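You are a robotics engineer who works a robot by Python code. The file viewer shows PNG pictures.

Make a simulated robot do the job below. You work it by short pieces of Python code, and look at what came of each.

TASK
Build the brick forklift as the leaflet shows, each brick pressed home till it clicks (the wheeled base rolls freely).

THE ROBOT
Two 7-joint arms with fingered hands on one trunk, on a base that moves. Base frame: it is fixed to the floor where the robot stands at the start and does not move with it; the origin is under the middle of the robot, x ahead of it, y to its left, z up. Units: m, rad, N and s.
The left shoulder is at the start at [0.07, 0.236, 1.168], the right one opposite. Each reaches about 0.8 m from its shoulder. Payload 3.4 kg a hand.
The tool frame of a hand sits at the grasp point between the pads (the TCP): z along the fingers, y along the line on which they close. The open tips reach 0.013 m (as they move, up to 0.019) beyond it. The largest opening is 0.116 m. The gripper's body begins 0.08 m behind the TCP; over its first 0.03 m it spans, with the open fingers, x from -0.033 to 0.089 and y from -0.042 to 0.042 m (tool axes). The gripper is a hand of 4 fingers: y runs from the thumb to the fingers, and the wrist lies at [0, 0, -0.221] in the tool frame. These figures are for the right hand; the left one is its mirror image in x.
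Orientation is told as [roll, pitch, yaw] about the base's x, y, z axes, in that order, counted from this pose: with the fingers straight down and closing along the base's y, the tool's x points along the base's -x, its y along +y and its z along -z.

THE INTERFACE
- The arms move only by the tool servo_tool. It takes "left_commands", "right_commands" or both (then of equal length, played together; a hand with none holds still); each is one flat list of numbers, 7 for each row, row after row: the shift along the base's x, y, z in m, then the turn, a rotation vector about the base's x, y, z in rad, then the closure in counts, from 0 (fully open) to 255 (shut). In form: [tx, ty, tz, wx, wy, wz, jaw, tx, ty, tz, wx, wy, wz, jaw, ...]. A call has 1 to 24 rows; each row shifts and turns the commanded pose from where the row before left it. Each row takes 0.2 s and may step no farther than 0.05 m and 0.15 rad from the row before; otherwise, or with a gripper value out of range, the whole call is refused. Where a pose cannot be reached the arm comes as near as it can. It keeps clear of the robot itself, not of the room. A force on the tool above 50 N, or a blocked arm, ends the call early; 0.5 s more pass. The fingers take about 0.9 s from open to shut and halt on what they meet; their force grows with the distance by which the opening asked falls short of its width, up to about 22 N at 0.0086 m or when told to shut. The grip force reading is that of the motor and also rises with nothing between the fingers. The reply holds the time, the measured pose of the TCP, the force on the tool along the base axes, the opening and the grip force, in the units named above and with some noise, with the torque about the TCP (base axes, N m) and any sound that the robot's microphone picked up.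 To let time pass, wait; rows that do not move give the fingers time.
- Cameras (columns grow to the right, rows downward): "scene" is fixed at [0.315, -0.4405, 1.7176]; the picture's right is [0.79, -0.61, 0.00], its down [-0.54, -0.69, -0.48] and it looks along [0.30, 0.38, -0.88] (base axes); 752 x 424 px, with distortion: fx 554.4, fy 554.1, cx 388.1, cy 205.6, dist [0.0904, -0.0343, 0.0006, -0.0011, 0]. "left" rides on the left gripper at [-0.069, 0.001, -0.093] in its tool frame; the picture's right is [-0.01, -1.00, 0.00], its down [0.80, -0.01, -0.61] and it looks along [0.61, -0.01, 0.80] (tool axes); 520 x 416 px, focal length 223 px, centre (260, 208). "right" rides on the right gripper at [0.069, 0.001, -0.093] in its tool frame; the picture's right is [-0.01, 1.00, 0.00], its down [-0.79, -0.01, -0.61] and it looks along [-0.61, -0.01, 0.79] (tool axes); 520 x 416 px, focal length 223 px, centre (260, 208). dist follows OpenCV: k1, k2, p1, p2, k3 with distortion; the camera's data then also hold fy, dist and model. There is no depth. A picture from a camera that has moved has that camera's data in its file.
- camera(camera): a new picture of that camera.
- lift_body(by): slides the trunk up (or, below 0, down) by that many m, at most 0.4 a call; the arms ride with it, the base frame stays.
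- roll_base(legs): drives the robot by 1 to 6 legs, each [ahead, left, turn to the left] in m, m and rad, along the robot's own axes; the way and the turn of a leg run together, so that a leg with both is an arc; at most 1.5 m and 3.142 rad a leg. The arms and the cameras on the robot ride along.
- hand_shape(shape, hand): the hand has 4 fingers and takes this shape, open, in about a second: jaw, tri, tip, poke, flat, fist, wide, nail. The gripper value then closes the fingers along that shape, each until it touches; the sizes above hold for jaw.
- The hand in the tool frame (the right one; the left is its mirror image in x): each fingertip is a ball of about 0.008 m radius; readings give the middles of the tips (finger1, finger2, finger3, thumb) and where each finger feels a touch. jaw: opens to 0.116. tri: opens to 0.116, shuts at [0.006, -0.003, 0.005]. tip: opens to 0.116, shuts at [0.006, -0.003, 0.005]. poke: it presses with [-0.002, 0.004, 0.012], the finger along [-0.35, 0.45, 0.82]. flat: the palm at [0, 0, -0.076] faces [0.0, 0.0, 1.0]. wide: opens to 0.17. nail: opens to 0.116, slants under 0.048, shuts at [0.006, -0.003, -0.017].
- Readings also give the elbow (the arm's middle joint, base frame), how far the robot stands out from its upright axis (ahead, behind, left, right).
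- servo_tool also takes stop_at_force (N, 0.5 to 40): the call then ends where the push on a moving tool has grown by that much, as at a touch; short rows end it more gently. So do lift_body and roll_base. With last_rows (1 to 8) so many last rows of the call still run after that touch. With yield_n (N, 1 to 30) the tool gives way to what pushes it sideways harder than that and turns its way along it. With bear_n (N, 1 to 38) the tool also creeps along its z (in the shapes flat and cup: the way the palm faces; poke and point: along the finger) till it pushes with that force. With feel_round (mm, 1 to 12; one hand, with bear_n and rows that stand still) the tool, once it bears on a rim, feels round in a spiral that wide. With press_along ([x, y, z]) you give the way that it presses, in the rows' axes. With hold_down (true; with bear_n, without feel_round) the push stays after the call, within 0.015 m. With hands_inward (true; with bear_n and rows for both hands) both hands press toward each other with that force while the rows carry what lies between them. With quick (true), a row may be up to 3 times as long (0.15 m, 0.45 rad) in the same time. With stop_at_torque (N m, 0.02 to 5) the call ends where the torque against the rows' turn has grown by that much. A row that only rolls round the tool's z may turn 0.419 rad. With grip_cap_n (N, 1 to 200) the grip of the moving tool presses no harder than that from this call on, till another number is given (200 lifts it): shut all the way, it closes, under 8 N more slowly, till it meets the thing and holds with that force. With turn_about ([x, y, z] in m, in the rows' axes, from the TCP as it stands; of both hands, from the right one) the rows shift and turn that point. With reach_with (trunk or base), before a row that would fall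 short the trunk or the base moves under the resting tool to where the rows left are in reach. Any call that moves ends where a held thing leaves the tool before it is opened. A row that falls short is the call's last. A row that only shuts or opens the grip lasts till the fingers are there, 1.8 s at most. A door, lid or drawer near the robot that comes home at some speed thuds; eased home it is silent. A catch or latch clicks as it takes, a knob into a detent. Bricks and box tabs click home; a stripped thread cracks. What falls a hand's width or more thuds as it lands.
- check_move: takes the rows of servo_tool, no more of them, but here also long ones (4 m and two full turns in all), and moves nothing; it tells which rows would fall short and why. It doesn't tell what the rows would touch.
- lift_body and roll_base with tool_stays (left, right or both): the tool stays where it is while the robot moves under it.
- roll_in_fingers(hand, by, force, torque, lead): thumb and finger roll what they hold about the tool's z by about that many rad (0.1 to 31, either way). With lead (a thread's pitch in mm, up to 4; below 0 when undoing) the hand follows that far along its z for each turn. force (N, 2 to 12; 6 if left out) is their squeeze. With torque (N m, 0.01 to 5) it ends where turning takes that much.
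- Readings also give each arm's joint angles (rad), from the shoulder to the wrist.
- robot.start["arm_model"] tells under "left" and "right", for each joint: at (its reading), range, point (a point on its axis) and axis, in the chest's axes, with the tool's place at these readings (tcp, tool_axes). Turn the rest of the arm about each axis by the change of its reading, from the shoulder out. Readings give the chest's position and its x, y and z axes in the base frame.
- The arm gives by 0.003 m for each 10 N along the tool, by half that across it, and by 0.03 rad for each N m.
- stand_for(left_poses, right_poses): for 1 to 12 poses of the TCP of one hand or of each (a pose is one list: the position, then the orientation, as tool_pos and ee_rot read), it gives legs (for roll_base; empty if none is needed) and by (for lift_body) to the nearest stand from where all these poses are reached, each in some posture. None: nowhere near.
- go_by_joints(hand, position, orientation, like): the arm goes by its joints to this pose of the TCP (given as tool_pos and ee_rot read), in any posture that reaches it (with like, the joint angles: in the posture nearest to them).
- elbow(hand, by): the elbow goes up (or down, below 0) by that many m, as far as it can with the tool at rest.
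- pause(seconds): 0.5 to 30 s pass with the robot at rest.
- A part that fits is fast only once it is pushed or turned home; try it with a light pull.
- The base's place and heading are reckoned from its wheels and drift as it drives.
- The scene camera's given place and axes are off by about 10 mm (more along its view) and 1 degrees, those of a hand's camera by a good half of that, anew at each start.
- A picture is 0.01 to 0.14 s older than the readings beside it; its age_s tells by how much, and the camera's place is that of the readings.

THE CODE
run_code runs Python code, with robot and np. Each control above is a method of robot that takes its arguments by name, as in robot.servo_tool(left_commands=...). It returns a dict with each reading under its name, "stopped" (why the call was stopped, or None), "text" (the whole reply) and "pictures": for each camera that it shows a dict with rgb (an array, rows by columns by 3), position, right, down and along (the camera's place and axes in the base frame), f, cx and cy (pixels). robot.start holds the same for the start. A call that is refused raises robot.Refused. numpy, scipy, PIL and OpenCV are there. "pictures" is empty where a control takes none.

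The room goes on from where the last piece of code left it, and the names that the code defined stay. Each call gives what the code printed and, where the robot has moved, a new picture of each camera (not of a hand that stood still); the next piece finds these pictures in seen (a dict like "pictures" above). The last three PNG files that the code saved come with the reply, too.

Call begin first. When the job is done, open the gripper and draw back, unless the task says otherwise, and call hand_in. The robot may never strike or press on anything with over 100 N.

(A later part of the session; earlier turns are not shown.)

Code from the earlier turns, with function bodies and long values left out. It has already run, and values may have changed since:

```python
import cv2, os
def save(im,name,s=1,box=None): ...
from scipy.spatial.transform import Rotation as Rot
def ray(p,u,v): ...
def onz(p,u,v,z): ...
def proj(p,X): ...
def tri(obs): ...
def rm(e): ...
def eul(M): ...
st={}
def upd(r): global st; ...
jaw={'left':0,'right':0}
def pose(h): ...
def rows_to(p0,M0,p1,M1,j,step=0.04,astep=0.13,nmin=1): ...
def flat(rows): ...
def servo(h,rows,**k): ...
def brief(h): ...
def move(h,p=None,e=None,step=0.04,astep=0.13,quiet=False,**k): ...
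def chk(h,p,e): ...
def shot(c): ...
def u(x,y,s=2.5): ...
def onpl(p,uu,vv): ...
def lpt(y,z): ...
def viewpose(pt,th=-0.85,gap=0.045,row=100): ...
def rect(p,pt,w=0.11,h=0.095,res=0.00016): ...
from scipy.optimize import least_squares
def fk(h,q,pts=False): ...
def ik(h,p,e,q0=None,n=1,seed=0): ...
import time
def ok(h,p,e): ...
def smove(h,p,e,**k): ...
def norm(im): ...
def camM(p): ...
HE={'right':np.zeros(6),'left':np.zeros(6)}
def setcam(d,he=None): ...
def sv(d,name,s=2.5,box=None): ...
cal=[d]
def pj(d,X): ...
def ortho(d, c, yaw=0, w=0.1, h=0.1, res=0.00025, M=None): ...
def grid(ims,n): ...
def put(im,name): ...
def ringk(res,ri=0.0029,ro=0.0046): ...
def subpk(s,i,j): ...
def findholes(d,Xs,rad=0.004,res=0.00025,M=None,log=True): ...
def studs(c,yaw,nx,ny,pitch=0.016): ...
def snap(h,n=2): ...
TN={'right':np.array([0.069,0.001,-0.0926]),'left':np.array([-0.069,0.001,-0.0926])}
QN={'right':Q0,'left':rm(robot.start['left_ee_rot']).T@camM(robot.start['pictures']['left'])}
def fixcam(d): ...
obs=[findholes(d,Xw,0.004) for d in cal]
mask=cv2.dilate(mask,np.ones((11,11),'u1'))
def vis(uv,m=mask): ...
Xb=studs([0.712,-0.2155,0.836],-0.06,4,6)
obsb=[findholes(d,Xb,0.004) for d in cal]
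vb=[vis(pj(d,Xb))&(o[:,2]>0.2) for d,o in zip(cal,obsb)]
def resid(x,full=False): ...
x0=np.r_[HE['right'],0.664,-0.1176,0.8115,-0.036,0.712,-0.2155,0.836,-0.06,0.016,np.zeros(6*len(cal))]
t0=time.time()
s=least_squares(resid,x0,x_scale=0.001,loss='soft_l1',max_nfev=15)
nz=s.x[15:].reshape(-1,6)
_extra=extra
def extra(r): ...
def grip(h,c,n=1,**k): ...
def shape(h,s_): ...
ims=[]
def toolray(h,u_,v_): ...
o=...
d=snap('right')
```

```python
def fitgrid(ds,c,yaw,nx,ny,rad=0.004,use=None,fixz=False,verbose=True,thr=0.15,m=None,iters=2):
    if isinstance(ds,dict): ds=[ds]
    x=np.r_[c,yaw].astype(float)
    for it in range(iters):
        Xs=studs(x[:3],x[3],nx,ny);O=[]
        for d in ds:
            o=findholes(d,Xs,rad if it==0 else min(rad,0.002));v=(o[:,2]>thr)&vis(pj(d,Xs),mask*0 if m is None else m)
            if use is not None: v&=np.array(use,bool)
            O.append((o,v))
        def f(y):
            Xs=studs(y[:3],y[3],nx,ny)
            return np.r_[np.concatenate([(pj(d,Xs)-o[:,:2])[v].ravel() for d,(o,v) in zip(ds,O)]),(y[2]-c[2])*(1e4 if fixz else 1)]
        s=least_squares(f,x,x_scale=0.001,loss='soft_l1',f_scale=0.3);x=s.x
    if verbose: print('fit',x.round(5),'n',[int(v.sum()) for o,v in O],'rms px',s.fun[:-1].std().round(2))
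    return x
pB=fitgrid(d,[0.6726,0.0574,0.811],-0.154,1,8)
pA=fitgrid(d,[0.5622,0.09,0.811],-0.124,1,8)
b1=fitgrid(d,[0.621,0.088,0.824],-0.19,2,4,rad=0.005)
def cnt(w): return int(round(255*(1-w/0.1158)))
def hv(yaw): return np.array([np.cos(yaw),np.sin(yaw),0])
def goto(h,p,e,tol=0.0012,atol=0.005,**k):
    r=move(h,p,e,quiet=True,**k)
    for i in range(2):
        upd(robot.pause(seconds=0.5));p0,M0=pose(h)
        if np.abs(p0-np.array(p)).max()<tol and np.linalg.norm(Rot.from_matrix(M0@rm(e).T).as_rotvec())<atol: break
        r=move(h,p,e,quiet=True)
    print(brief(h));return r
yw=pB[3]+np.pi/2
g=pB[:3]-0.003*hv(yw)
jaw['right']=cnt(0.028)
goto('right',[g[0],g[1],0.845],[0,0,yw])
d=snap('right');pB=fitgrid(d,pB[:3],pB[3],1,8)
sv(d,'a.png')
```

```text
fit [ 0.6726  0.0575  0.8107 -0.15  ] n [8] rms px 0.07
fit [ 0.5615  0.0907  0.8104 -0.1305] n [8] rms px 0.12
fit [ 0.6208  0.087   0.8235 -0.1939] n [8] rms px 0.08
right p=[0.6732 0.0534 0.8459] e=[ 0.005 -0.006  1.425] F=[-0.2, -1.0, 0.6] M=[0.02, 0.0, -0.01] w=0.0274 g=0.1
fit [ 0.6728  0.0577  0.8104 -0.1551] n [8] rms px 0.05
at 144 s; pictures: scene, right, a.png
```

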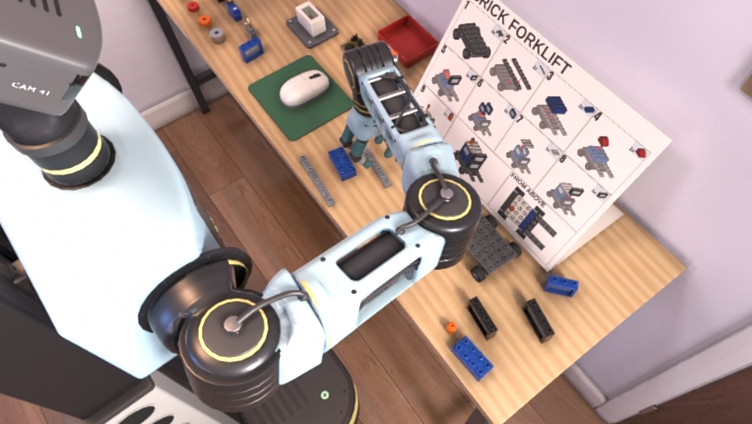

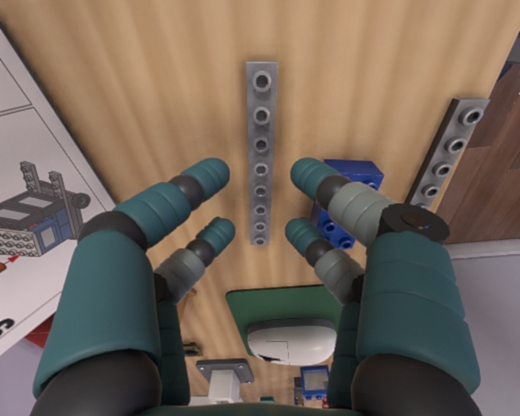

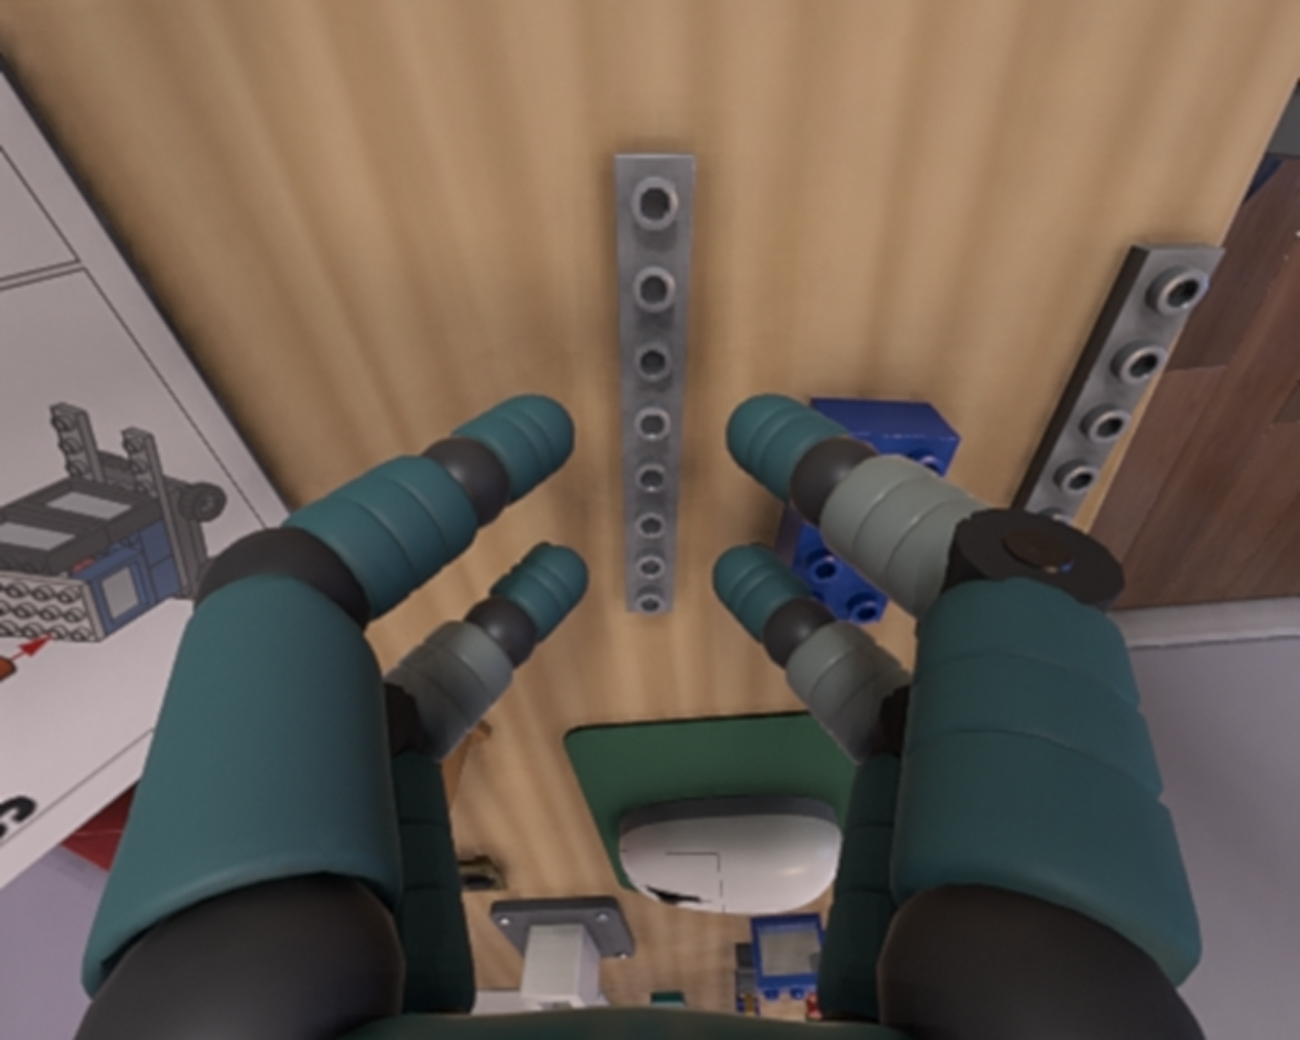

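```python
def step(h,d=(0,0,0),w=(0,0,0),n=1,**k):
    r=servo(h,[list(np.array(d)/n)+list(np.array(w)/n)+[jaw[h]]]*n,**k);print(brief(h),extra(r));return r
jaw['right']=cnt(0.024)
step('right',[0,0.0008,-0.022],[-0.004,0.005,-0.006],n=4)
d=snap('right');pB=fitgrid(d,pB[:3],pB[3],1,8);print(d['tM'].T@(pB[:3]-d['tp']))
r=step('right',[0,0,-0.016],n=16,stop_at_force=2.5)
print(r['text'])
```

```text
right p=[0.6732 0.0529 0.8237] e=[0.014 0.007 1.418] F=[0.6, -0.7, 0.2] M=[-0.01, -0.03, -0.02] w=0.0228 g=0.1 []
fit [ 0.6724  0.0575  0.8102 -0.1545] n [8] rms px 0.09
[-0.0045  0.0013  0.0135]
STOPPED stopped in row 12 (right hand): the force on the tool changed by as much as was asked; the commanded pose now lies on the row's line, as far along as the tool got
right p=[0.6721 0.0529 0.8146] e=[0.014 0.005 1.417] F=[0.4, 0.5, 0.0] M=[-0.02, 0.03, -0.02] w=0.0233 g=0.0 ["stopped in row 12 (right hand): the force on the tool changed by as much as was asked; the commanded pose now lies on the row's line, as far along as the tool got"]
t: 148.0
left_tool_pos: [0.7, 0.452, 1.0306]
left_ee_rot: [0.0, 0.001, -0.001]
left_wrist_force: [0.5, -0.3, 0.3]
left_moment: [0.01, 0.0, 0.0]
left_gripper_width: 0.1157
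left_finger_force: 0.1
left_shape: jaw
left_fingertips: [[-0.0192, 0.0659, 0.0043], [0.019, 0.0654, 0.0051], [0.0184, -0.0659, 0.0047], [-0.0182, -0.0662, 0.0057]]
left_joint angles: [1.778, 1.267, -1.562, 1.485, -1.527, 1.782, -1.347]
left_elbow: [0.4013, 0.4888, 1.1873]
right_tool_pos: [0.6721, 0.0529, 0.8146]
right_ee_rot: [0.014, 0.005, 1.417]
right_wrist_force: [0.4, 0.5, 0.0]
right_moment: [-0.02, 0.03, -0.02]
right_gripper_width: 0.0233
right_finger_force: 0.0
right_shape: jaw
right_fingertips: [[0.0186, 0.0199, 0.0044], [-0.0191, 0.0194, 0.0046], [-0.0195, -0.0205, 0.0042], [0.0185, -0.0202, 0.0052]]
right_joint angles: [1.312, 0.059, -1.658, 1.307, 1.356, -1.412, -1.714]
right_elbow: [0.5563, -0.223, 1.0943]
right joints allow a turn about the tool's z of: [5.061, -1.222]
trunk travel left (down, up): [-0.672, 0.268]
robot x, y, heading: [0.2278, -0.0023, 0.002]
stands out: [0.571, 0.263, 0.548, 0.293]
chest position: [0.227, 0.0016, 1.1651]
chest axes: [[1.0, -0.0007, -0.003], [0.0007, 1.0, -0.0018], [0.003, 0.0018, 1.0]]
stopped in row 12 (right hand): the force on the tool changed by as much as was asked; the commanded pose now lies on the row's line, as far along as the tool got
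at 148 s; pictures: scene, right
```

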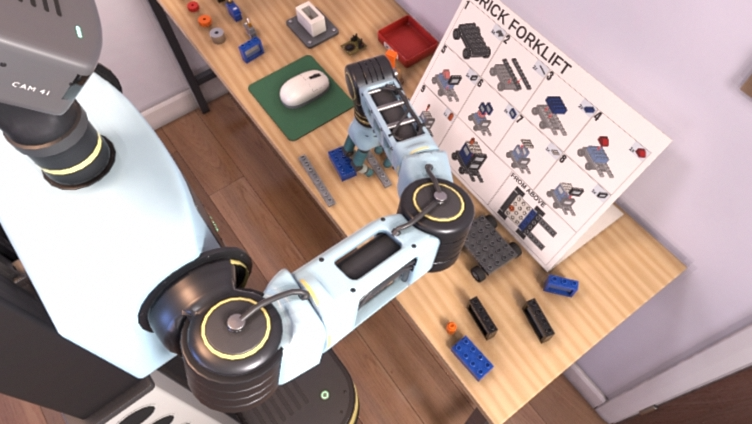

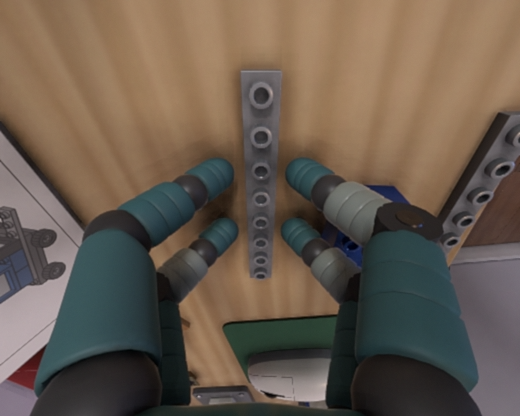

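```python
step('right',[0,0.0005,0],[-0.012,-0.004,0],n=2);upd(robot.pause(seconds=0.5));print(brief('right'))
d=snap('right');pB=fitgrid(d,pB[:3],pB[3],1,8);print(d['tM'].T@(pB[:3]-d['tp']))
```

```text
right p=[0.6714 0.0534 0.8145] e=[0.006 0.009 1.416] F=[-0.2, 0.0, 1.4] M=[0.0, -0.03, 0.01] w=0.0233 g=0.1 ['right_touch: [-, -, [-0.0227, -0.0218, 0.0143], -]']
right p=[0.6714 0.0534 0.8145] e=[0.006 0.012 1.418] F=[0.1, -0.3, 0.1] M=[0.03, -0.01, 0.03] w=0.0233 g=0.0
fit [ 0.6717  0.0577  0.81   -0.1544] n [8] rms px 0.09
[-0.0043  0.0004  0.0044]
at 149 s; pictures: scene
```

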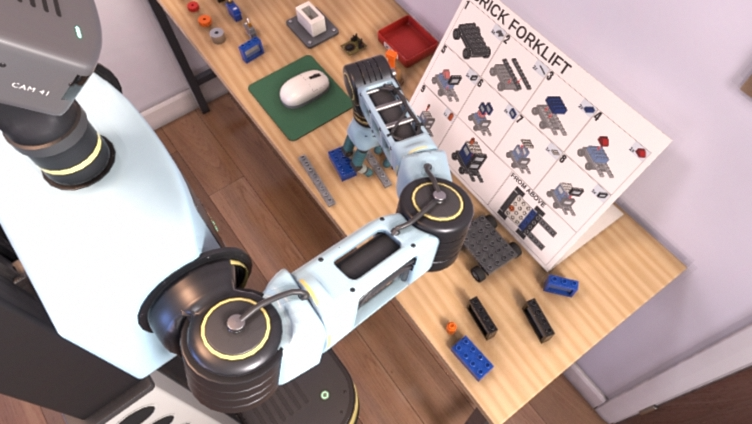

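```python
r=grip('right',255,1,grip_cap_n=12);print(brief('right'),extra(r),st['right_fingertips'])
r=step('right',[0,0,0.016],n=4);print(st['right_fingertips'])
d=snap('right');sv(d,'a.png',4,(160,30,360,310))
```

```text
right p=[0.6714 0.0552 0.8171] e=[0.006 0.01  1.418] F=[0.1, 0.4, 6.3] M=[0.03, -0.02, 0.0] w=0.0093 g=5.5 ['left_mean force: [-0.13, -0.07, -0.08]', 'right_mean force: [-0.29, -0.15, 2.29]', 'right_touch: [[0.0197, 0.0045, 0.007], [-0.0175, 0.0069, 0.0099], [-0.0199, -0.0087, 0.0101], [0.0203, -0.0064, 0.0081]]'] [[0.0191, 0.0108, 0.0041], [-0.019, 0.0066, 0.0016], [-0.0192, -0.0074, 0.0029], [0.0194, -0.0103, 0.0041]]
STOPPED stopped in row 4 (right hand): the held thing left the tool; the commanded pose is now the measured one
right p=[0.6716 0.0544 0.8247] e=[0.006 0.012 1.418] F=[-0.5, 0.7, -0.1] M=[0.02, 0.01, -0.01] w=0.0001 g=7.3 ['stopped in row 4 (right hand): the held thing left the tool; the commanded pose is now the measured one']
[[0.0192, 0.0074, 0.0054], [-0.0189, 0.007, 0.0047], [-0.0194, -0.0069, 0.005], [0.0177, -0.0062, 0.0052]]
at 152 s; pictures: scene, right, a.png
```

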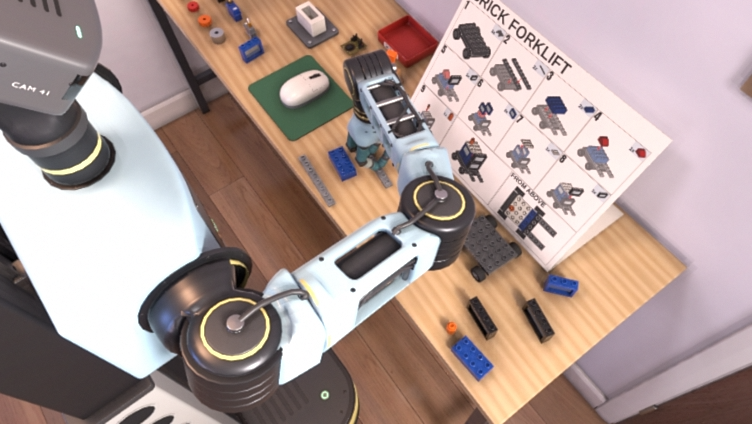

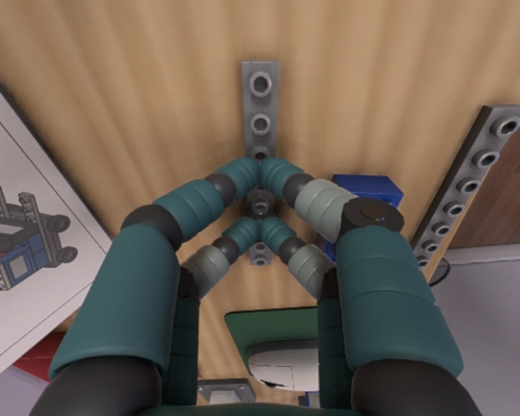

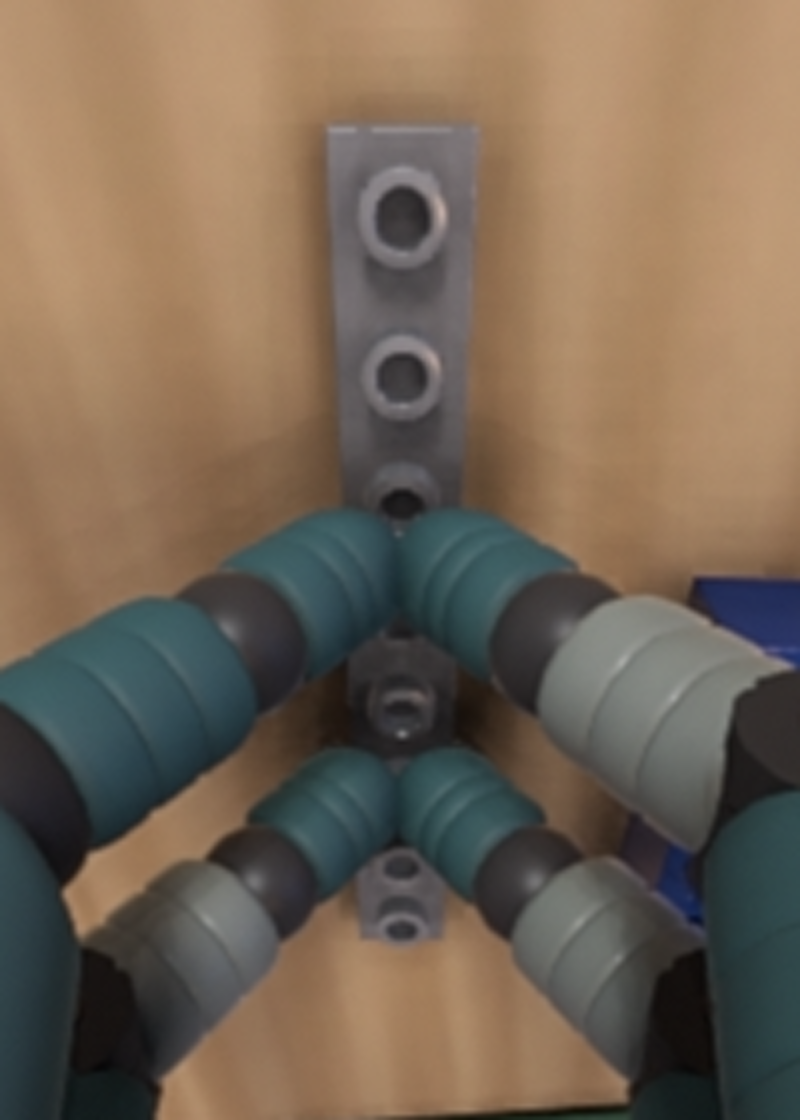

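```python
step('right',[0,0,0.06],n=3)
grip('right',0,1,grip_cap_n=200)
shape('right','nail');grip('right',cnt(0.026),2);print(brief('right'),st['right_fingertips'])
d=snap('right');pB=fitgrid(d,pB[:3],pB[3],1,8)
im=np.clip(d['rgb']*1.4,0,255).astype('u1');im=cv2.resize(im,None,fx=3,fy=3,interpolation=cv2.INTER_CUBIC)
def tool2px(d,X): return pj(d,d['tp']+np.atleast_2d(X)@d['tM'].T)
for y in np.arange(-0.08,0.081,0.01):
    a=tool2px(d,[[0.019,y,z] for z in(0.01,-0.06)])*3+1;cv2.line(im,tuple(a[0].astype(int)),tuple(a[1].astype(int)),(255,255,0) if abs(y)>1e-4 else (255,0,0),1)
for z in np.arange(-0.06,0.011,0.01):
    a=tool2px(d,[[0.019,y,z] for y in(0.08,-0.08)])*3+1;cv2.line(im,tuple(a[0].astype(int)),tuple(a[1].astype(int)),(255,255,0) if abs(z)>1e-4 else (255,0,0),1)
put(im,'a.png')
```

```text
right p=[0.6733 0.0531 0.8842] e=[0.004 0.012 1.418] F=[0.4, 0.6, -0.2] M=[-0.01, 0.04, -0.01] w=0.0001 g=11.7 []
right p=[0.6734 0.0533 0.8841] e=[0.006 0.012 1.418] F=[-0.5, -0.2, -0.3] M=[0.01, 0.01, -0.02] w=0.0257 g=0.1 [[0.0187, 0.0207, -0.0167], [-0.019, 0.0212, -0.0174], [-0.0195, -0.0206, -0.0175], [0.0176, -0.0208, -0.0177]]
fit [ 0.6718  0.0561  0.8101 -0.1523] n [8] rms px 0.08
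at 157 s; pictures: scene, right, a.png
```

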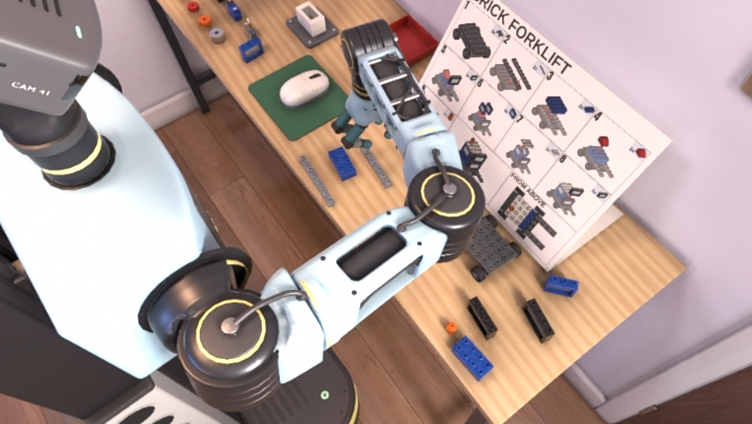

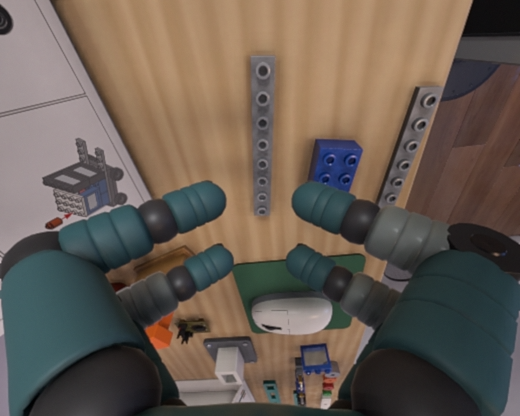

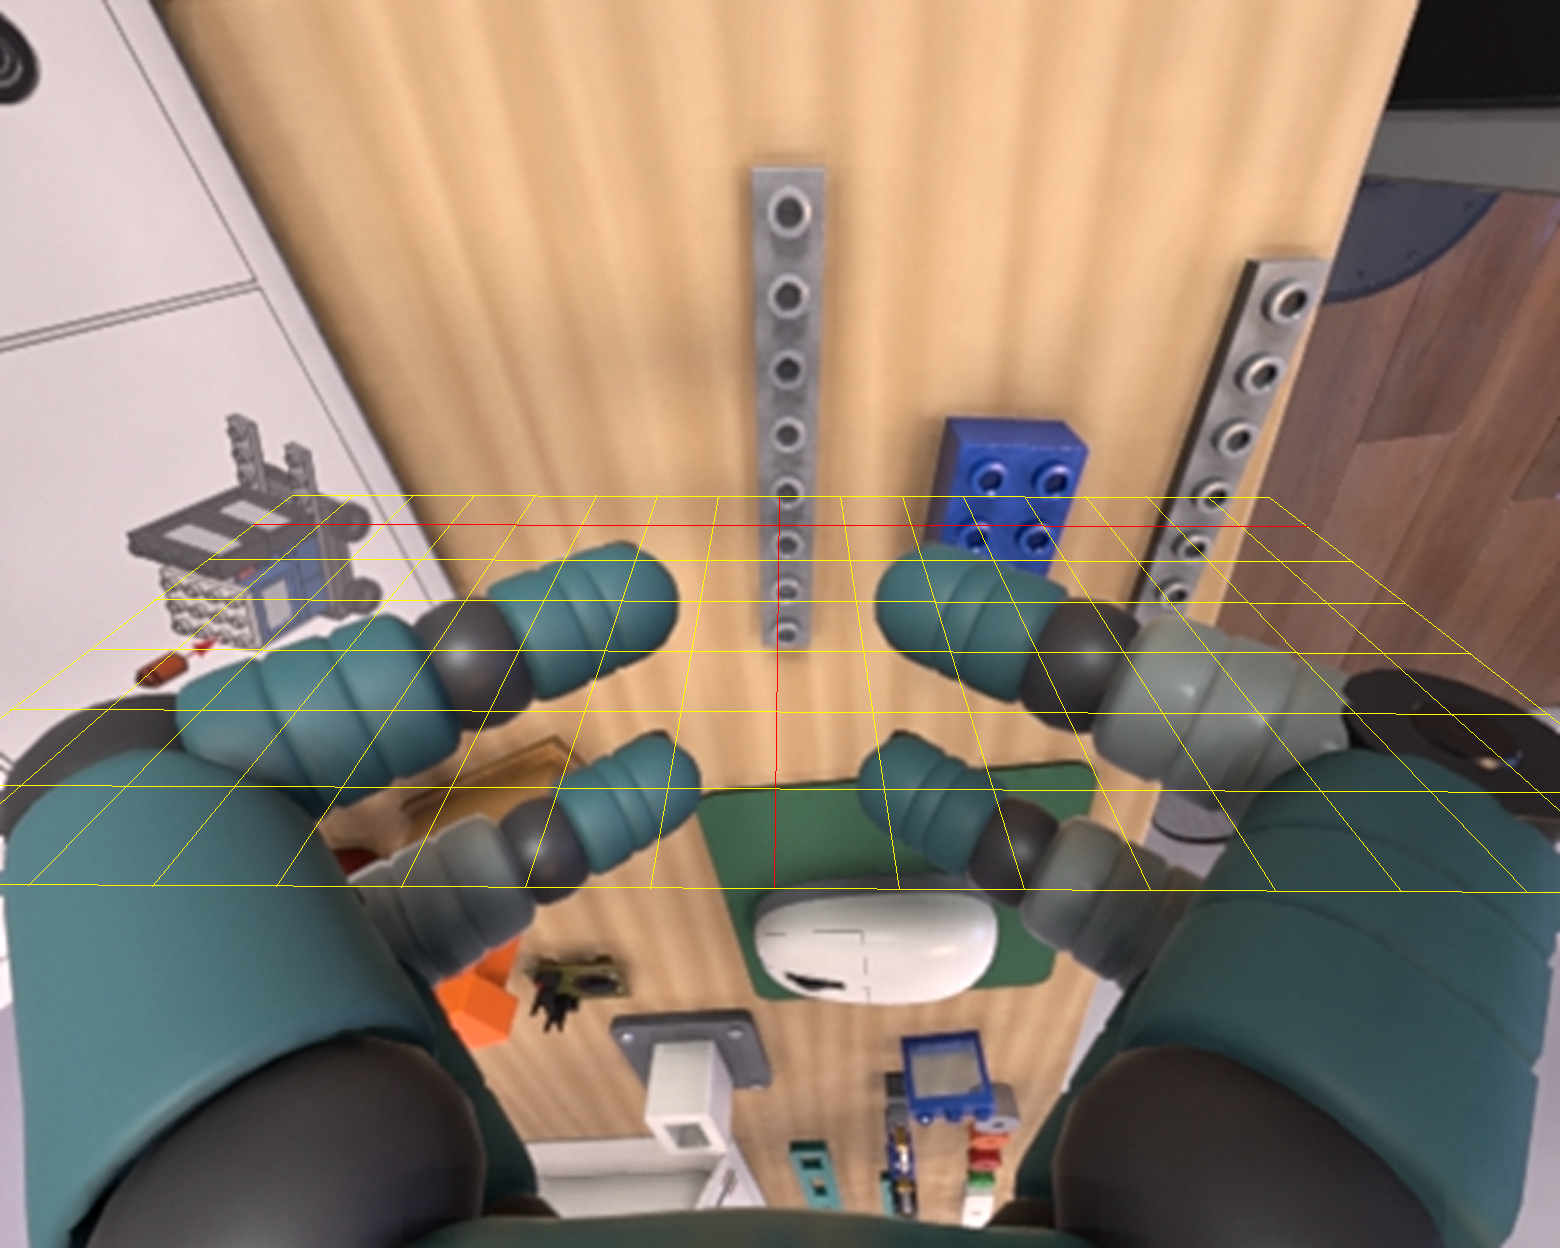

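```python
ZT=0.801
shape('right','jaw')
yw=b1[3]+np.pi/2
jaw['right']=cnt(0.044)
goto('right',[b1[0],b1[1],0.86],[0,0,yw])
d=snap('right');b1=fitgrid(d,b1[:3],b1[3],2,4)
goto('right',[b1[0],b1[1],0.8175],[0,0,b1[3]+np.pi/2],step=0.01)
d=snap('right');b1=fitgrid(d,b1[:3],b1[3],2,4);print(d['tM'].T@(b1[:3]-d['tp']))
```

```text
right p=[0.6219 0.0875 0.8597] e=[0.    0.    1.372] F=[-0.4, -0.3, -0.2] M=[0.0, 0.01, 0.0] w=0.0435 g=0.0
fit [ 0.6212  0.0876  0.8237 -0.1949] n [8] rms px 0.08
right p=[0.6209 0.0872 0.8172] e=[-0.001  0.     1.373] F=[0.3, -0.4, 0.0] M=[-0.01, 0.0, 0.02] w=0.0435 g=0.3
fit [ 0.6207  0.0877  0.8239 -0.1979] n [8] rms px 0.15
[-0.0004  0.0003 -0.0067]
at 164 s; pictures: scene, right
```

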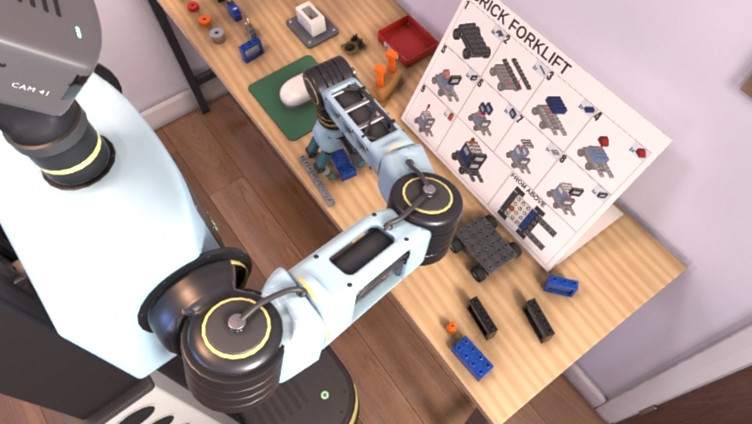

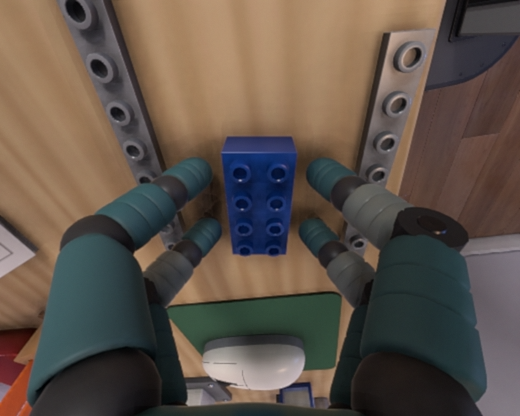

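```python
def studsM(c,M,nx,ny):
    a=(np.arange(nx)-(nx-1)/2)*0.016;b=(np.arange(ny)-(ny-1)/2)*0.016
    return np.array([np.array(c)+M@np.array([x,y,0]) for x in a for y in b])
def fit6(d,c,M,nx,ny,rad=0.003,use=None,thr=0.15,tilt=0.03,verbose=True):
    c=np.array(c,float);M0=M.copy();x=np.r_[c,0,0,0]
    for it in range(3):
        Mx=M0@Rot.from_rotvec(x[3:]).as_matrix();Xs=studsM(x[:3],Mx,nx,ny)
        o=findholes(d,Xs,rad if it==0 else 0.0015,M=Mx);v=(o[:,2]>thr)&vis(pj(d,Xs),mask*0)
        if use is not None: v&=np.array(use,bool)
        f=lambda y:np.r_[(pj(d,studsM(y[:3],M0@Rot.from_rotvec(y[3:]).as_matrix(),nx,ny))-o[:,:2])[v].ravel()/0.15,y[3:5]/tilt,(y[:3]-c)/0.01]
        s=least_squares(f,x,x_scale=0.001,loss='soft_l1',f_scale=1.5);x=s.x
    Mx=M0@Rot.from_rotvec(x[3:]).as_matrix()
    if verbose: print('fit6',x[:3],Rot.from_matrix(Mx).as_euler('xyz'),'n',v.sum(),'rms',(s.fun[:-5].std()*0.15).round(2),'in tool',d['tM'].T@(x[:3]-d['tp']))
    return x[:3],Mx
Rz=lambda a:Rot.from_euler('z',a).as_matrix()
rel=(d['tM'].T@(b1[:3]-d['tp']),d['tM'].T@Rz(b1[3]))
r=grip('right',255,1,grip_cap_n=14);print(brief('right'),extra(r),st['right_fingertips'])
d=snap('right');fit6(d,b1[:3],Rz(b1[3]),2,4)
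r=step('right',[0,0,0.03],n=5);print(st['right_fingertips'])
d=snap('right');c_,M_=fit6(d,d['tp']+d['tM']@rel[0],d['tM']@rel[1],2,4)
sv(d,'a.png',4,(160,80,360,310))
```

```text
right p=[0.6208 0.0872 0.8171] e=[0.004 0.004 1.373] F=[-0.4, 0.8, 0.5] M=[-0.04, -0.02, 0.02] w=0.0286 g=14.0 ['left_mean force: [0.1, 0.35, -0.02]', 'right_mean force: [-0.1, -0.07, 0.11]', 'right_touch: [[0.0186, 0.0164, 0.0043], [-0.0189, 0.0157, 0.0039], [-0.0194, -0.0149, 0.0045], [0.0192, -0.0152, 0.0041]]'] [[0.0183, 0.0219, 0.0038], [-0.0198, 0.0219, 0.004], [-0.0189, -0.0201, 0.0038], [0.0193, -0.0202, 0.004]]
fit6 [0.6196 0.0883 0.8242] [-0.0064 -0.0036 -0.1973] n 8 rms 0.12 in tool [-0.0008  0.0014 -0.0071]
right p=[0.6205 0.0871 0.8475] e=[0.004 0.004 1.373] F=[-0.5, 0.6, -0.4] M=[-0.01, -0.02, 0.02] w=0.0287 g=14.6 ['right_touch: [[0.0192, 0.0156, 0.0045], [-0.019, 0.0158, 0.0042], [-0.0187, -0.0144, 0.0047], [0.0179, -0.0159, 0.0036]]']
[[0.0183, 0.0219, 0.0038], [-0.0198, 0.0219, 0.004], [-0.0189, -0.0201, 0.0038], [0.0193, -0.0202, 0.004]]
fit6 [0.6197 0.0877 0.8547] [-0.0083 -0.0016 -0.1972] n 8 rms 0.11 in tool [-0.0004  0.0009 -0.0072]
at 167 s; pictures: scene, right, a.png
```

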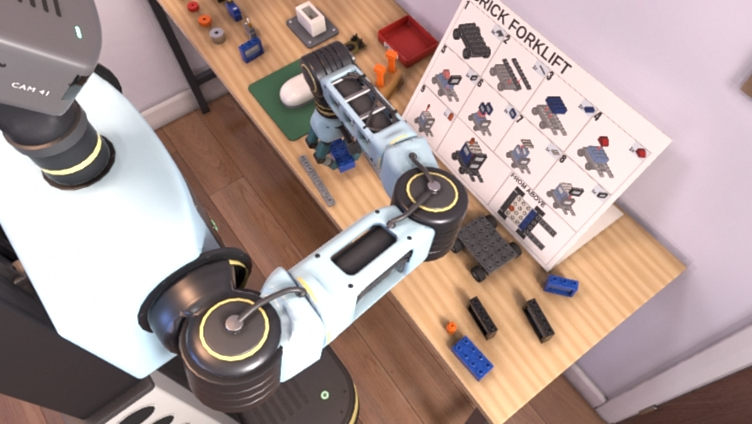

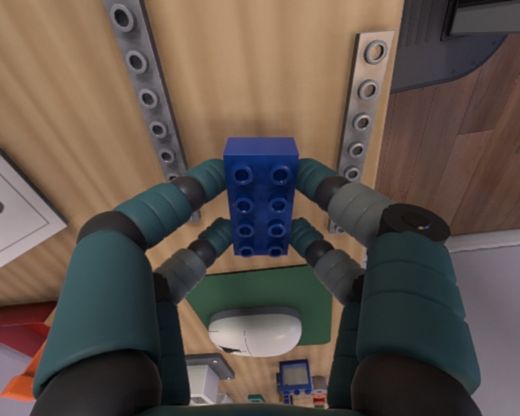

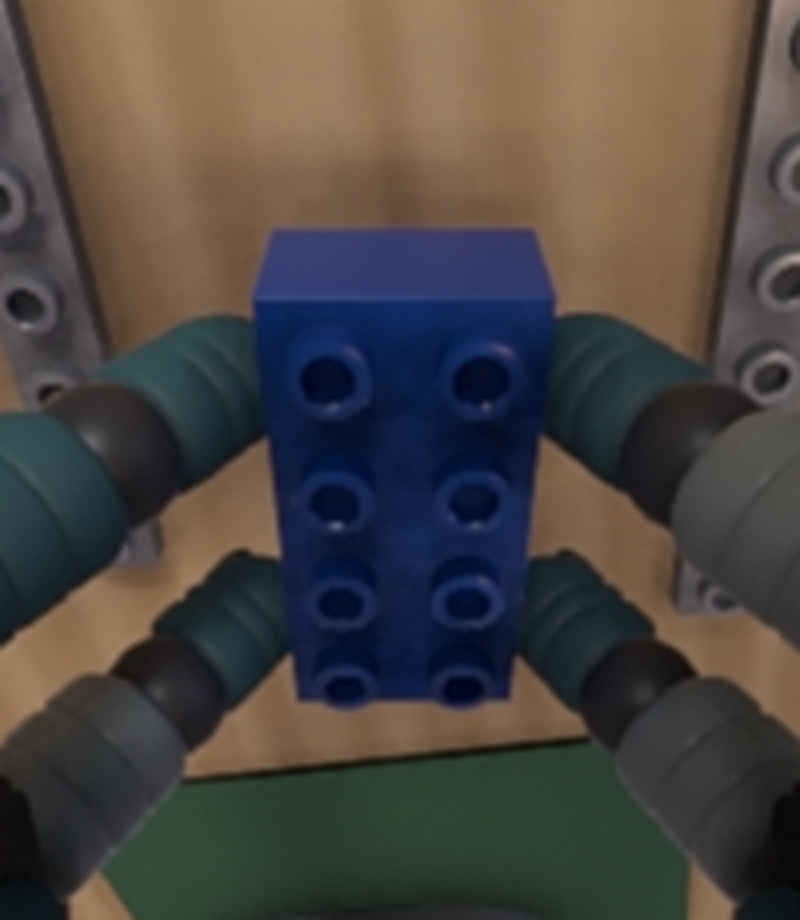

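```python
move('right',[0.615,0.06,0.89],[0,0,1.45])
goto('right',[0.588,-0.20,0.89],[0,0,1.57])
goto('right',[0.588,-0.20,0.825],[0,0,1.57],step=0.015)
r=step('right',[0,0,-0.012],n=12,stop_at_force=2.5)
grip('right',cnt(0.046),2)
step('right',[0,0,0.06],n=4)
d=snap('right');b1=fitgrid(d,[0.588,-0.20,0.824],0,2,4)
```

```text
right p=[0.6153 0.0612 0.8909] e=[-0.003 -0.006  1.446] F=[0.3, 0.0, 0.1] M=[0.0, -0.02, -0.03] w=0.0287 g=14.1 ['right_touch: [[0.0184, 0.0164, 0.0041], [-0.0185, 0.0164, 0.0036], [-0.0194, -0.0156, 0.0038], [0.0187, -0.0142, 0.0044]]']
right p=[ 0.5871 -0.2007  0.8895] e=[ 0.001 -0.001  1.574] F=[0.7, -0.8, 0.3] M=[0.0, -0.01, 0.0] w=0.0287 g=14.3 ['right_touch: [[0.0189, 0.0166, 0.0037], [-0.0197, 0.0152, 0.0031], [-0.0188, -0.015, 0.0036], [0.0183, -0.0152, 0.0045]]']
right p=[ 0.5869 -0.2008  0.8896] e=[0.001 0.001 1.574] F=[-0.5, -0.1, -0.6] M=[0.0, 0.0, 0.05] w=0.0287 g=14.1
right p=[ 0.5884 -0.2015  0.8253] e=[0.003 0.001 1.574] F=[-1.1, -0.3, -0.3] M=[0.01, -0.01, 0.02] w=0.0286 g=13.9 ['right_touch: [[0.0183, 0.016, 0.0039], [-0.0194, 0.0159, 0.0038], [-0.0196, -0.0152, 0.0039], [0.0186, -0.0149, 0.0043]]']
right p=[ 0.5877 -0.1993  0.8268] e=[0.001 0.001 1.574] F=[0.5, -0.4, -1.5] M=[0.01, -0.04, -0.02] w=0.0283 g=13.9 ['right_touch: [[0.0185, 0.0162, 0.0039], [-0.0191, 0.0167, 0.0043], [-0.0187, -0.0149, 0.0036], [0.0197, -0.0153, 0.0041]]']
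right p=[ 0.5877 -0.1992  0.8241] e=[ 0.004 -0.001  1.564] F=[-0.5, 0.6, -0.3] M=[0.0, 0.03, -0.03] w=0.0283 g=14.3 ['right_touch: [[0.0189, 0.0163, 0.004], [-0.019, 0.0163, 0.0041], [-0.0193, -0.015, 0.005], [0.0188, -0.0145, 0.0039]]']
right p=[ 0.5877 -0.1992  0.8241] e=[ 0.004 -0.001  1.564] F=[-0.5, 0.6, -0.3] M=[0.0, 0.03, -0.03] w=0.0283 g=14.3
STOPPED stopped in row 10 (right hand): the force on the tool changed by as much as was asked; the commanded pose now lies on the row's line, as far along as the tool got
right p=[ 0.587  -0.1998  0.8157] e=[ 0.004 -0.001  1.564] F=[-0.6, -0.2, 1.8] M=[0.0, 0.03, 0.01] w=0.0286 g=13.7 ['right_touch: [[0.0184, 0.0158, 0.004], [-0.0191, 0.0155, 0.0041], [-0.019, -0.0155, 0.0043], [0.02, -0.0154, 0.004]]', "stopped in row 10 (right hand): the force on the tool changed by as much as was asked; the commanded pose now lies on the row's line, as far along as the tool got"]
right p=[ 0.5878 -0.201   0.8783] e=[0.003 0.    1.563] F=[-0.2, -0.7, 0.0] M=[0.01, 0.03, 0.01] w=0.0468 g=0.1 []
fit [ 0.5874 -0.1998  0.8236 -0.0075] n [8] rms px 0.08
at 180 s; pictures: scene, right
```

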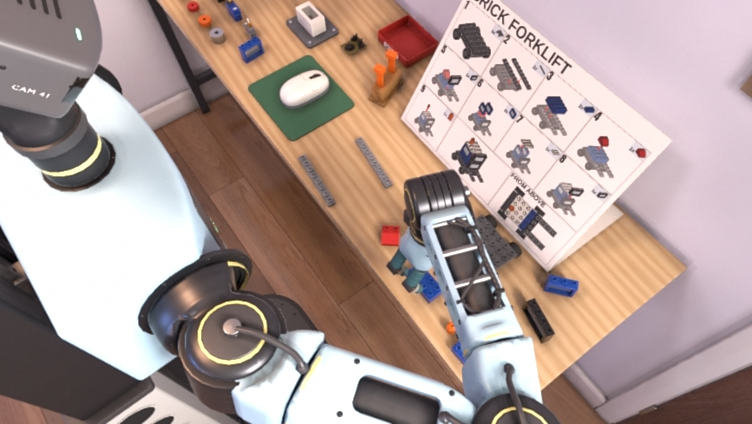

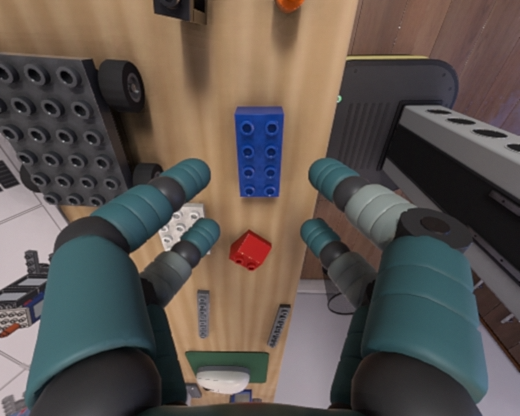

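```python
jaw['right']=0
goto('right',[0.68,-0.30,0.95],[0,0.15,0])
dm=snap('right')
def overl(im,c,res,w,h):
    im=np.clip(im,0,255).astype('u1').copy()
    for x in np.arange(np.ceil((c[0]-w/2)/0.05)*0.05,c[0]+w/2,0.05):
        i=int((x-c[0]+w/2)/res);cv2.line(im,(i,0),(i,im.shape[0]),(255,255,0),1);cv2.putText(im,'%.2f'%x,(i+2,14),0,0.5,(255,255,255),1)
    for y in np.arange(np.ceil((c[1]-h/2)/0.05)*0.05,c[1]+h/2,0.05):
        i=int((c[1]+h/2-y)/res);cv2.line(im,(0,i),(im.shape[1],i),(255,255,0),1);cv2.putText(im,'%.2f'%y,(2,i-2),0,0.5,(255,255,255),1)
    return im
c=[0.67,-0.27,0.8425]
put(overl(ortho(dm,c,w=0.3,h=0.36,res=0.0003)[0]*1.4,c,0.0003,0.3,0.36),'a.png')
```

```text
right p=[ 0.6794 -0.3002  0.9493] e=[0.    0.153 0.003] F=[-0.9, -1.4, 0.0] M=[0.01, -0.03, 0.03] w=0.1153 g=0.0
at 184 s; pictures: scene, right, a.png
```

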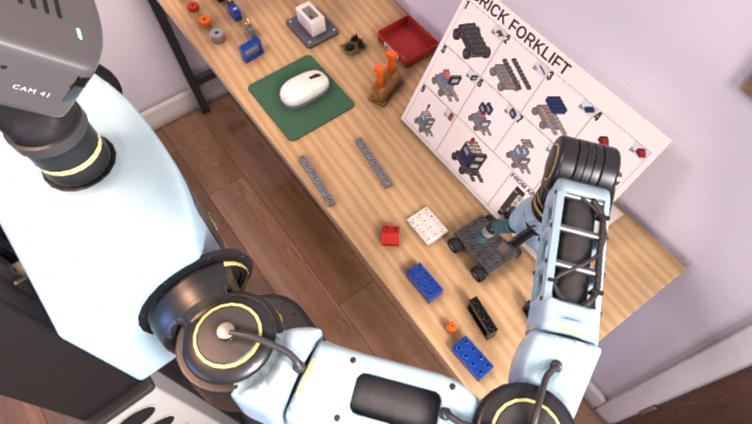

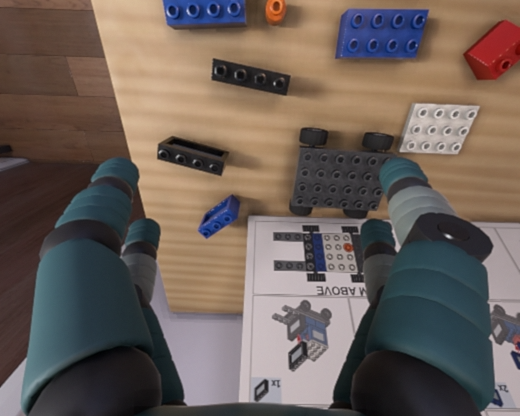

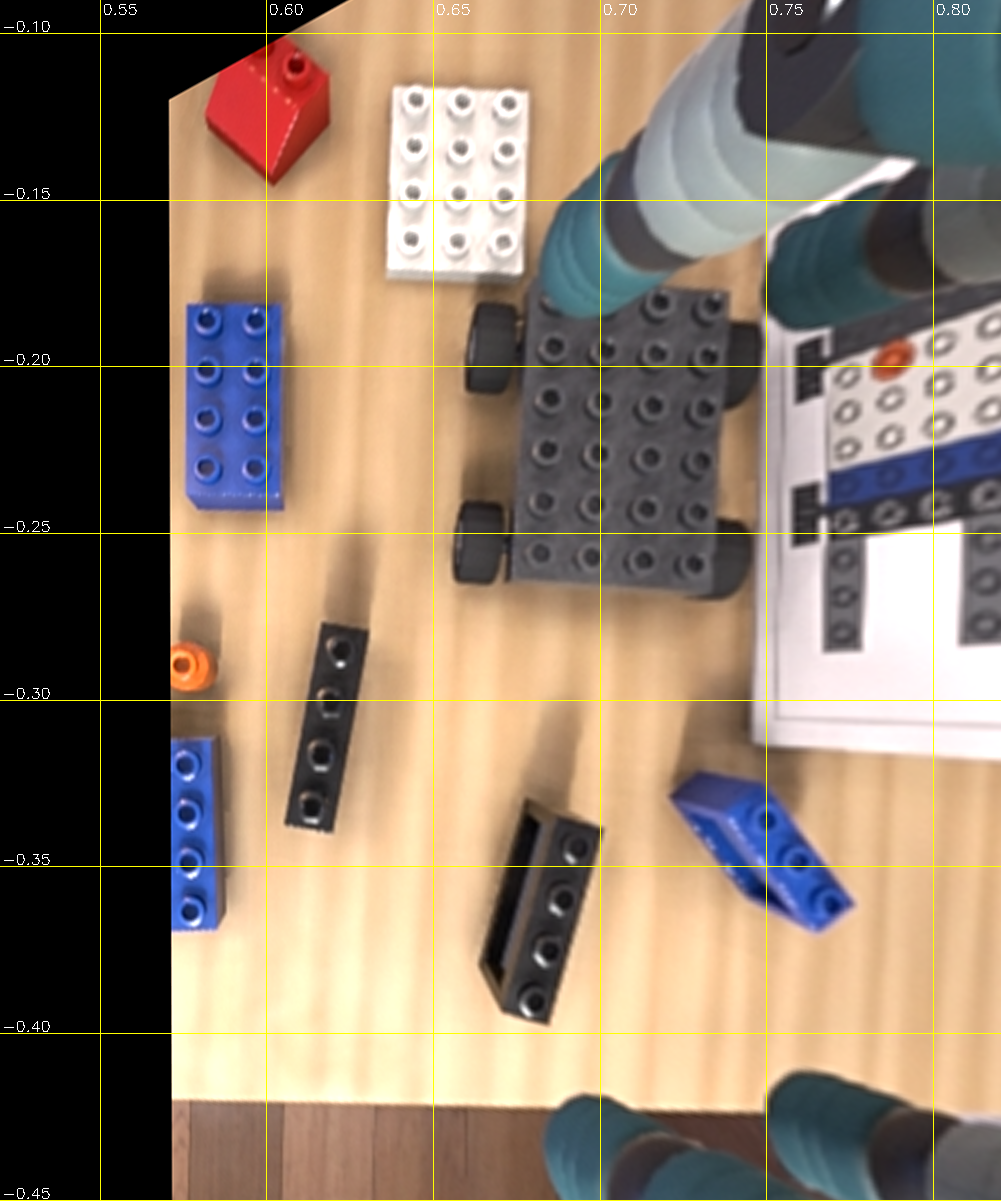

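```python
_extra2=extra
def extra(r): return [l for l in _extra2(r) if not l.startswith('stopped') and 'left_mean' not in l]
bs=np.array([0.7113,-0.2159,0.8364,-0.0618])
jaw['right']=cnt(0.110)
goto('right',[bs[0],bs[1],0.875],[0,0,bs[3]])
d=snap('right');bs=fitgrid(d,bs[:3],bs[3],4,6)
goto('right',[bs[0],bs[1],0.8315],[0,0,bs[3]],step=0.01)
d=snap('right');bs=fitgrid(d,bs[:3],bs[3],4,6);print(d['tM'].T@(bs[:3]-d['tp']))
```

```text
right p=[ 0.7116 -0.2164  0.8758] e=[ 0.002 -0.002 -0.062] F=[-0.6, -0.3, -0.3] M=[-0.02, 0.02, 0.02] w=0.1102 g=0.2
fit [ 0.712  -0.2169  0.8368 -0.0656] n [24] rms px 0.11
right p=[ 0.7126 -0.216   0.8325] e=[-0.003 -0.001 -0.065] F=[1.0, -0.2, 0.1] M=[0.03, -0.02, -0.07] w=0.1102 g=0.1
fit [ 0.7117 -0.2165  0.8374 -0.0667] n [24] rms px 0.18
[ 0.0008 -0.0005 -0.0049]
at 191 s; pictures: scene, right
```

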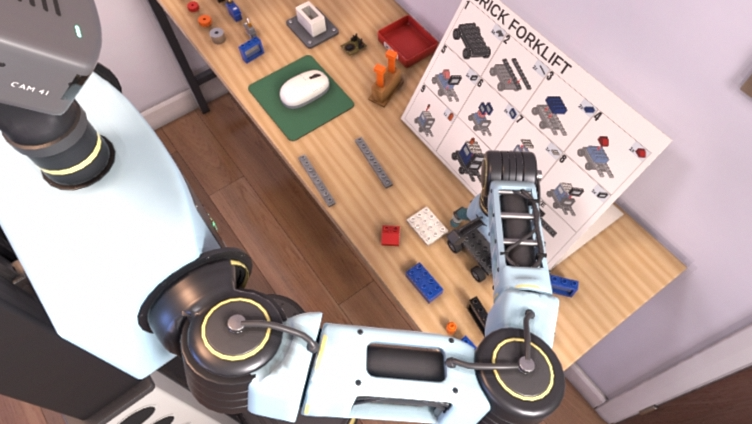

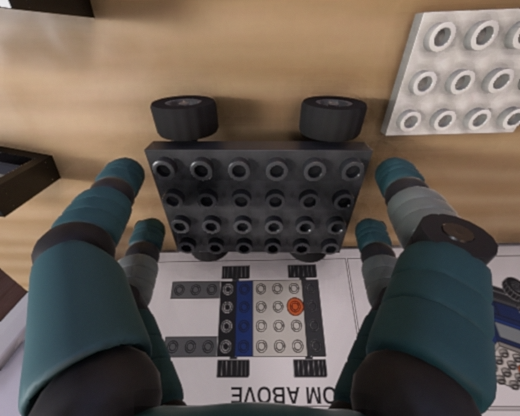

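```python
r=grip('right',255,1,grip_cap_n=12);print(brief('right'),extra(r))
r=step('right',[0,0,0.007],n=3)
if not r['stopped']:
    step('right',[0.688-0.7117,-0.212+0.2165,0],[0,0,0.066],n=5)
    step('right',[0,0,-0.011],n=11,stop_at_force=2.5)
    grip('right',cnt(0.112),2)
    step('right',[0,0,0.04],n=5)
    d=snap('right');bs=fitgrid(d,[0.688,-0.212,0.8366],0,4,6)
```

```text
right p=[ 0.7125 -0.2159  0.8325] e=[ 0.    -0.001 -0.062] F=[0.5, -0.2, 0.4] M=[0.03, -0.02, 0.06] w=0.0914 g=11.8 ['right_mean force: [0.04, 0.02, 0.04]', 'right_touch: [[0.0194, 0.0477, 0.0033], [-0.0191, 0.0478, 0.003], [-0.0184, -0.0467, 0.0028], [0.0186, -0.0465, 0.0024]]']
right p=[ 0.7128 -0.2151  0.8387] e=[-0.002 -0.001 -0.062] F=[-0.4, 0.4, -0.4] M=[0.0, 0.01, 0.01] w=0.0912 g=12.2 ['right_touch: [[0.0192, 0.0478, 0.0033], [-0.0186, 0.048, 0.0027], [-0.0195, -0.0469, 0.0027], [0.0188, -0.0468, 0.003]]']
right p=[ 0.6889 -0.2118  0.8373] e=[-0.002  0.003 -0.001] F=[0.2, -0.4, -1.4] M=[-0.02, 0.0, 0.03] w=0.0912 g=12.0 ['right_touch: [[0.0194, 0.048, 0.0032], [-0.0193, 0.0482, 0.0038], [-0.0193, -0.0472, 0.0033], [0.0187, -0.0469, 0.0028]]']
STOPPED stopped in row 10 (right hand): the force on the tool changed by as much as was asked; the commanded pose now lies on the row's line, as far along as the tool got
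right p=[ 0.6881 -0.2118  0.8301] e=[-0.002  0.003 -0.001] F=[-1.6, 0.2, 1.4] M=[-0.02, -0.03, -0.02] w=0.0911 g=11.8 ['right_touch: [[0.0188, 0.0488, 0.0032], [-0.0192, 0.0475, 0.003], [-0.0185, -0.0471, 0.0033], [0.019, -0.0475, 0.0025]]']
right p=[ 0.6891 -0.212   0.872 ] e=[-0.002  0.003 -0.001] F=[0.5, 0.0, 0.1] M=[-0.01, 0.02, -0.01] w=0.1121 g=0.0 []
fit [ 0.6872 -0.2117  0.8367 -0.0039] n [24] rms px 0.15
at 200 s; pictures: scene, right
```

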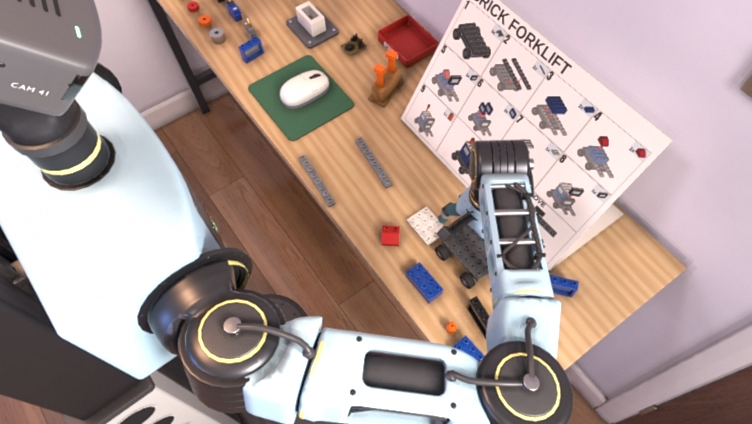

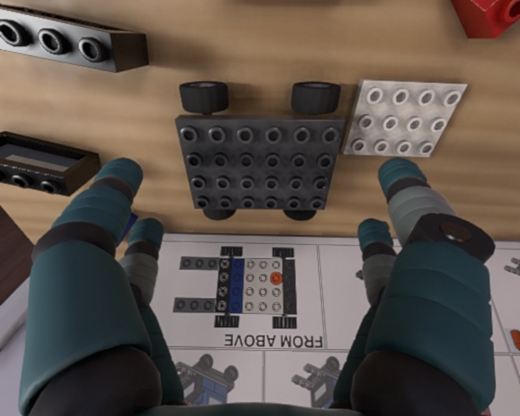

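```python
def extra(r): return [l for l in _extra2(r) if not l.startswith('stopped') and 'left_mean' not in l and 'left_touch' not in l]
move('right',[0.67,-0.15,0.90],[0,0,-0.6])
shape('right','nail')
jaw['right']=cnt(0.026)
yw=pB[3]-np.pi/2;g=pB[:3]+0.0385*hv(yw)
smove('right',[g[0],g[1],0.88],[0,0,yw])
goto('right',[g[0],g[1],0.815],[0,0,yw],step=0.015)
d=snap('right');pB=fitgrid(d,pB[:3],pB[3],1,8);print(d['tM'].T@(pB[:3]-d['tp']))
```

```text
right p=[ 0.6707 -0.1508  0.9008] e=[ 0.001 -0.004 -0.601] F=[-0.8, -0.5, 0.0] M=[-0.01, -0.02, 0.01] w=0.1121 g=0.1 []
right p=[0.6644 0.0206 0.8773] e=[-0.001 -0.002 -1.729] F=[-0.9, 0.2, -0.5] M=[0.01, 0.0, -0.01] w=0.0258 g=0.0 []
right p=[0.6652 0.0181 0.8138] e=[-0.005 -0.004 -1.717] F=[-0.5, 0.0, 0.6] M=[0.0, 0.01, -0.04] w=0.0258 g=0.0
fit [ 0.6727  0.0554  0.8102 -0.1547] n [6] rms px 0.09
[0.038  0.002  0.0034]
at 208 s; pictures: scene, right
```

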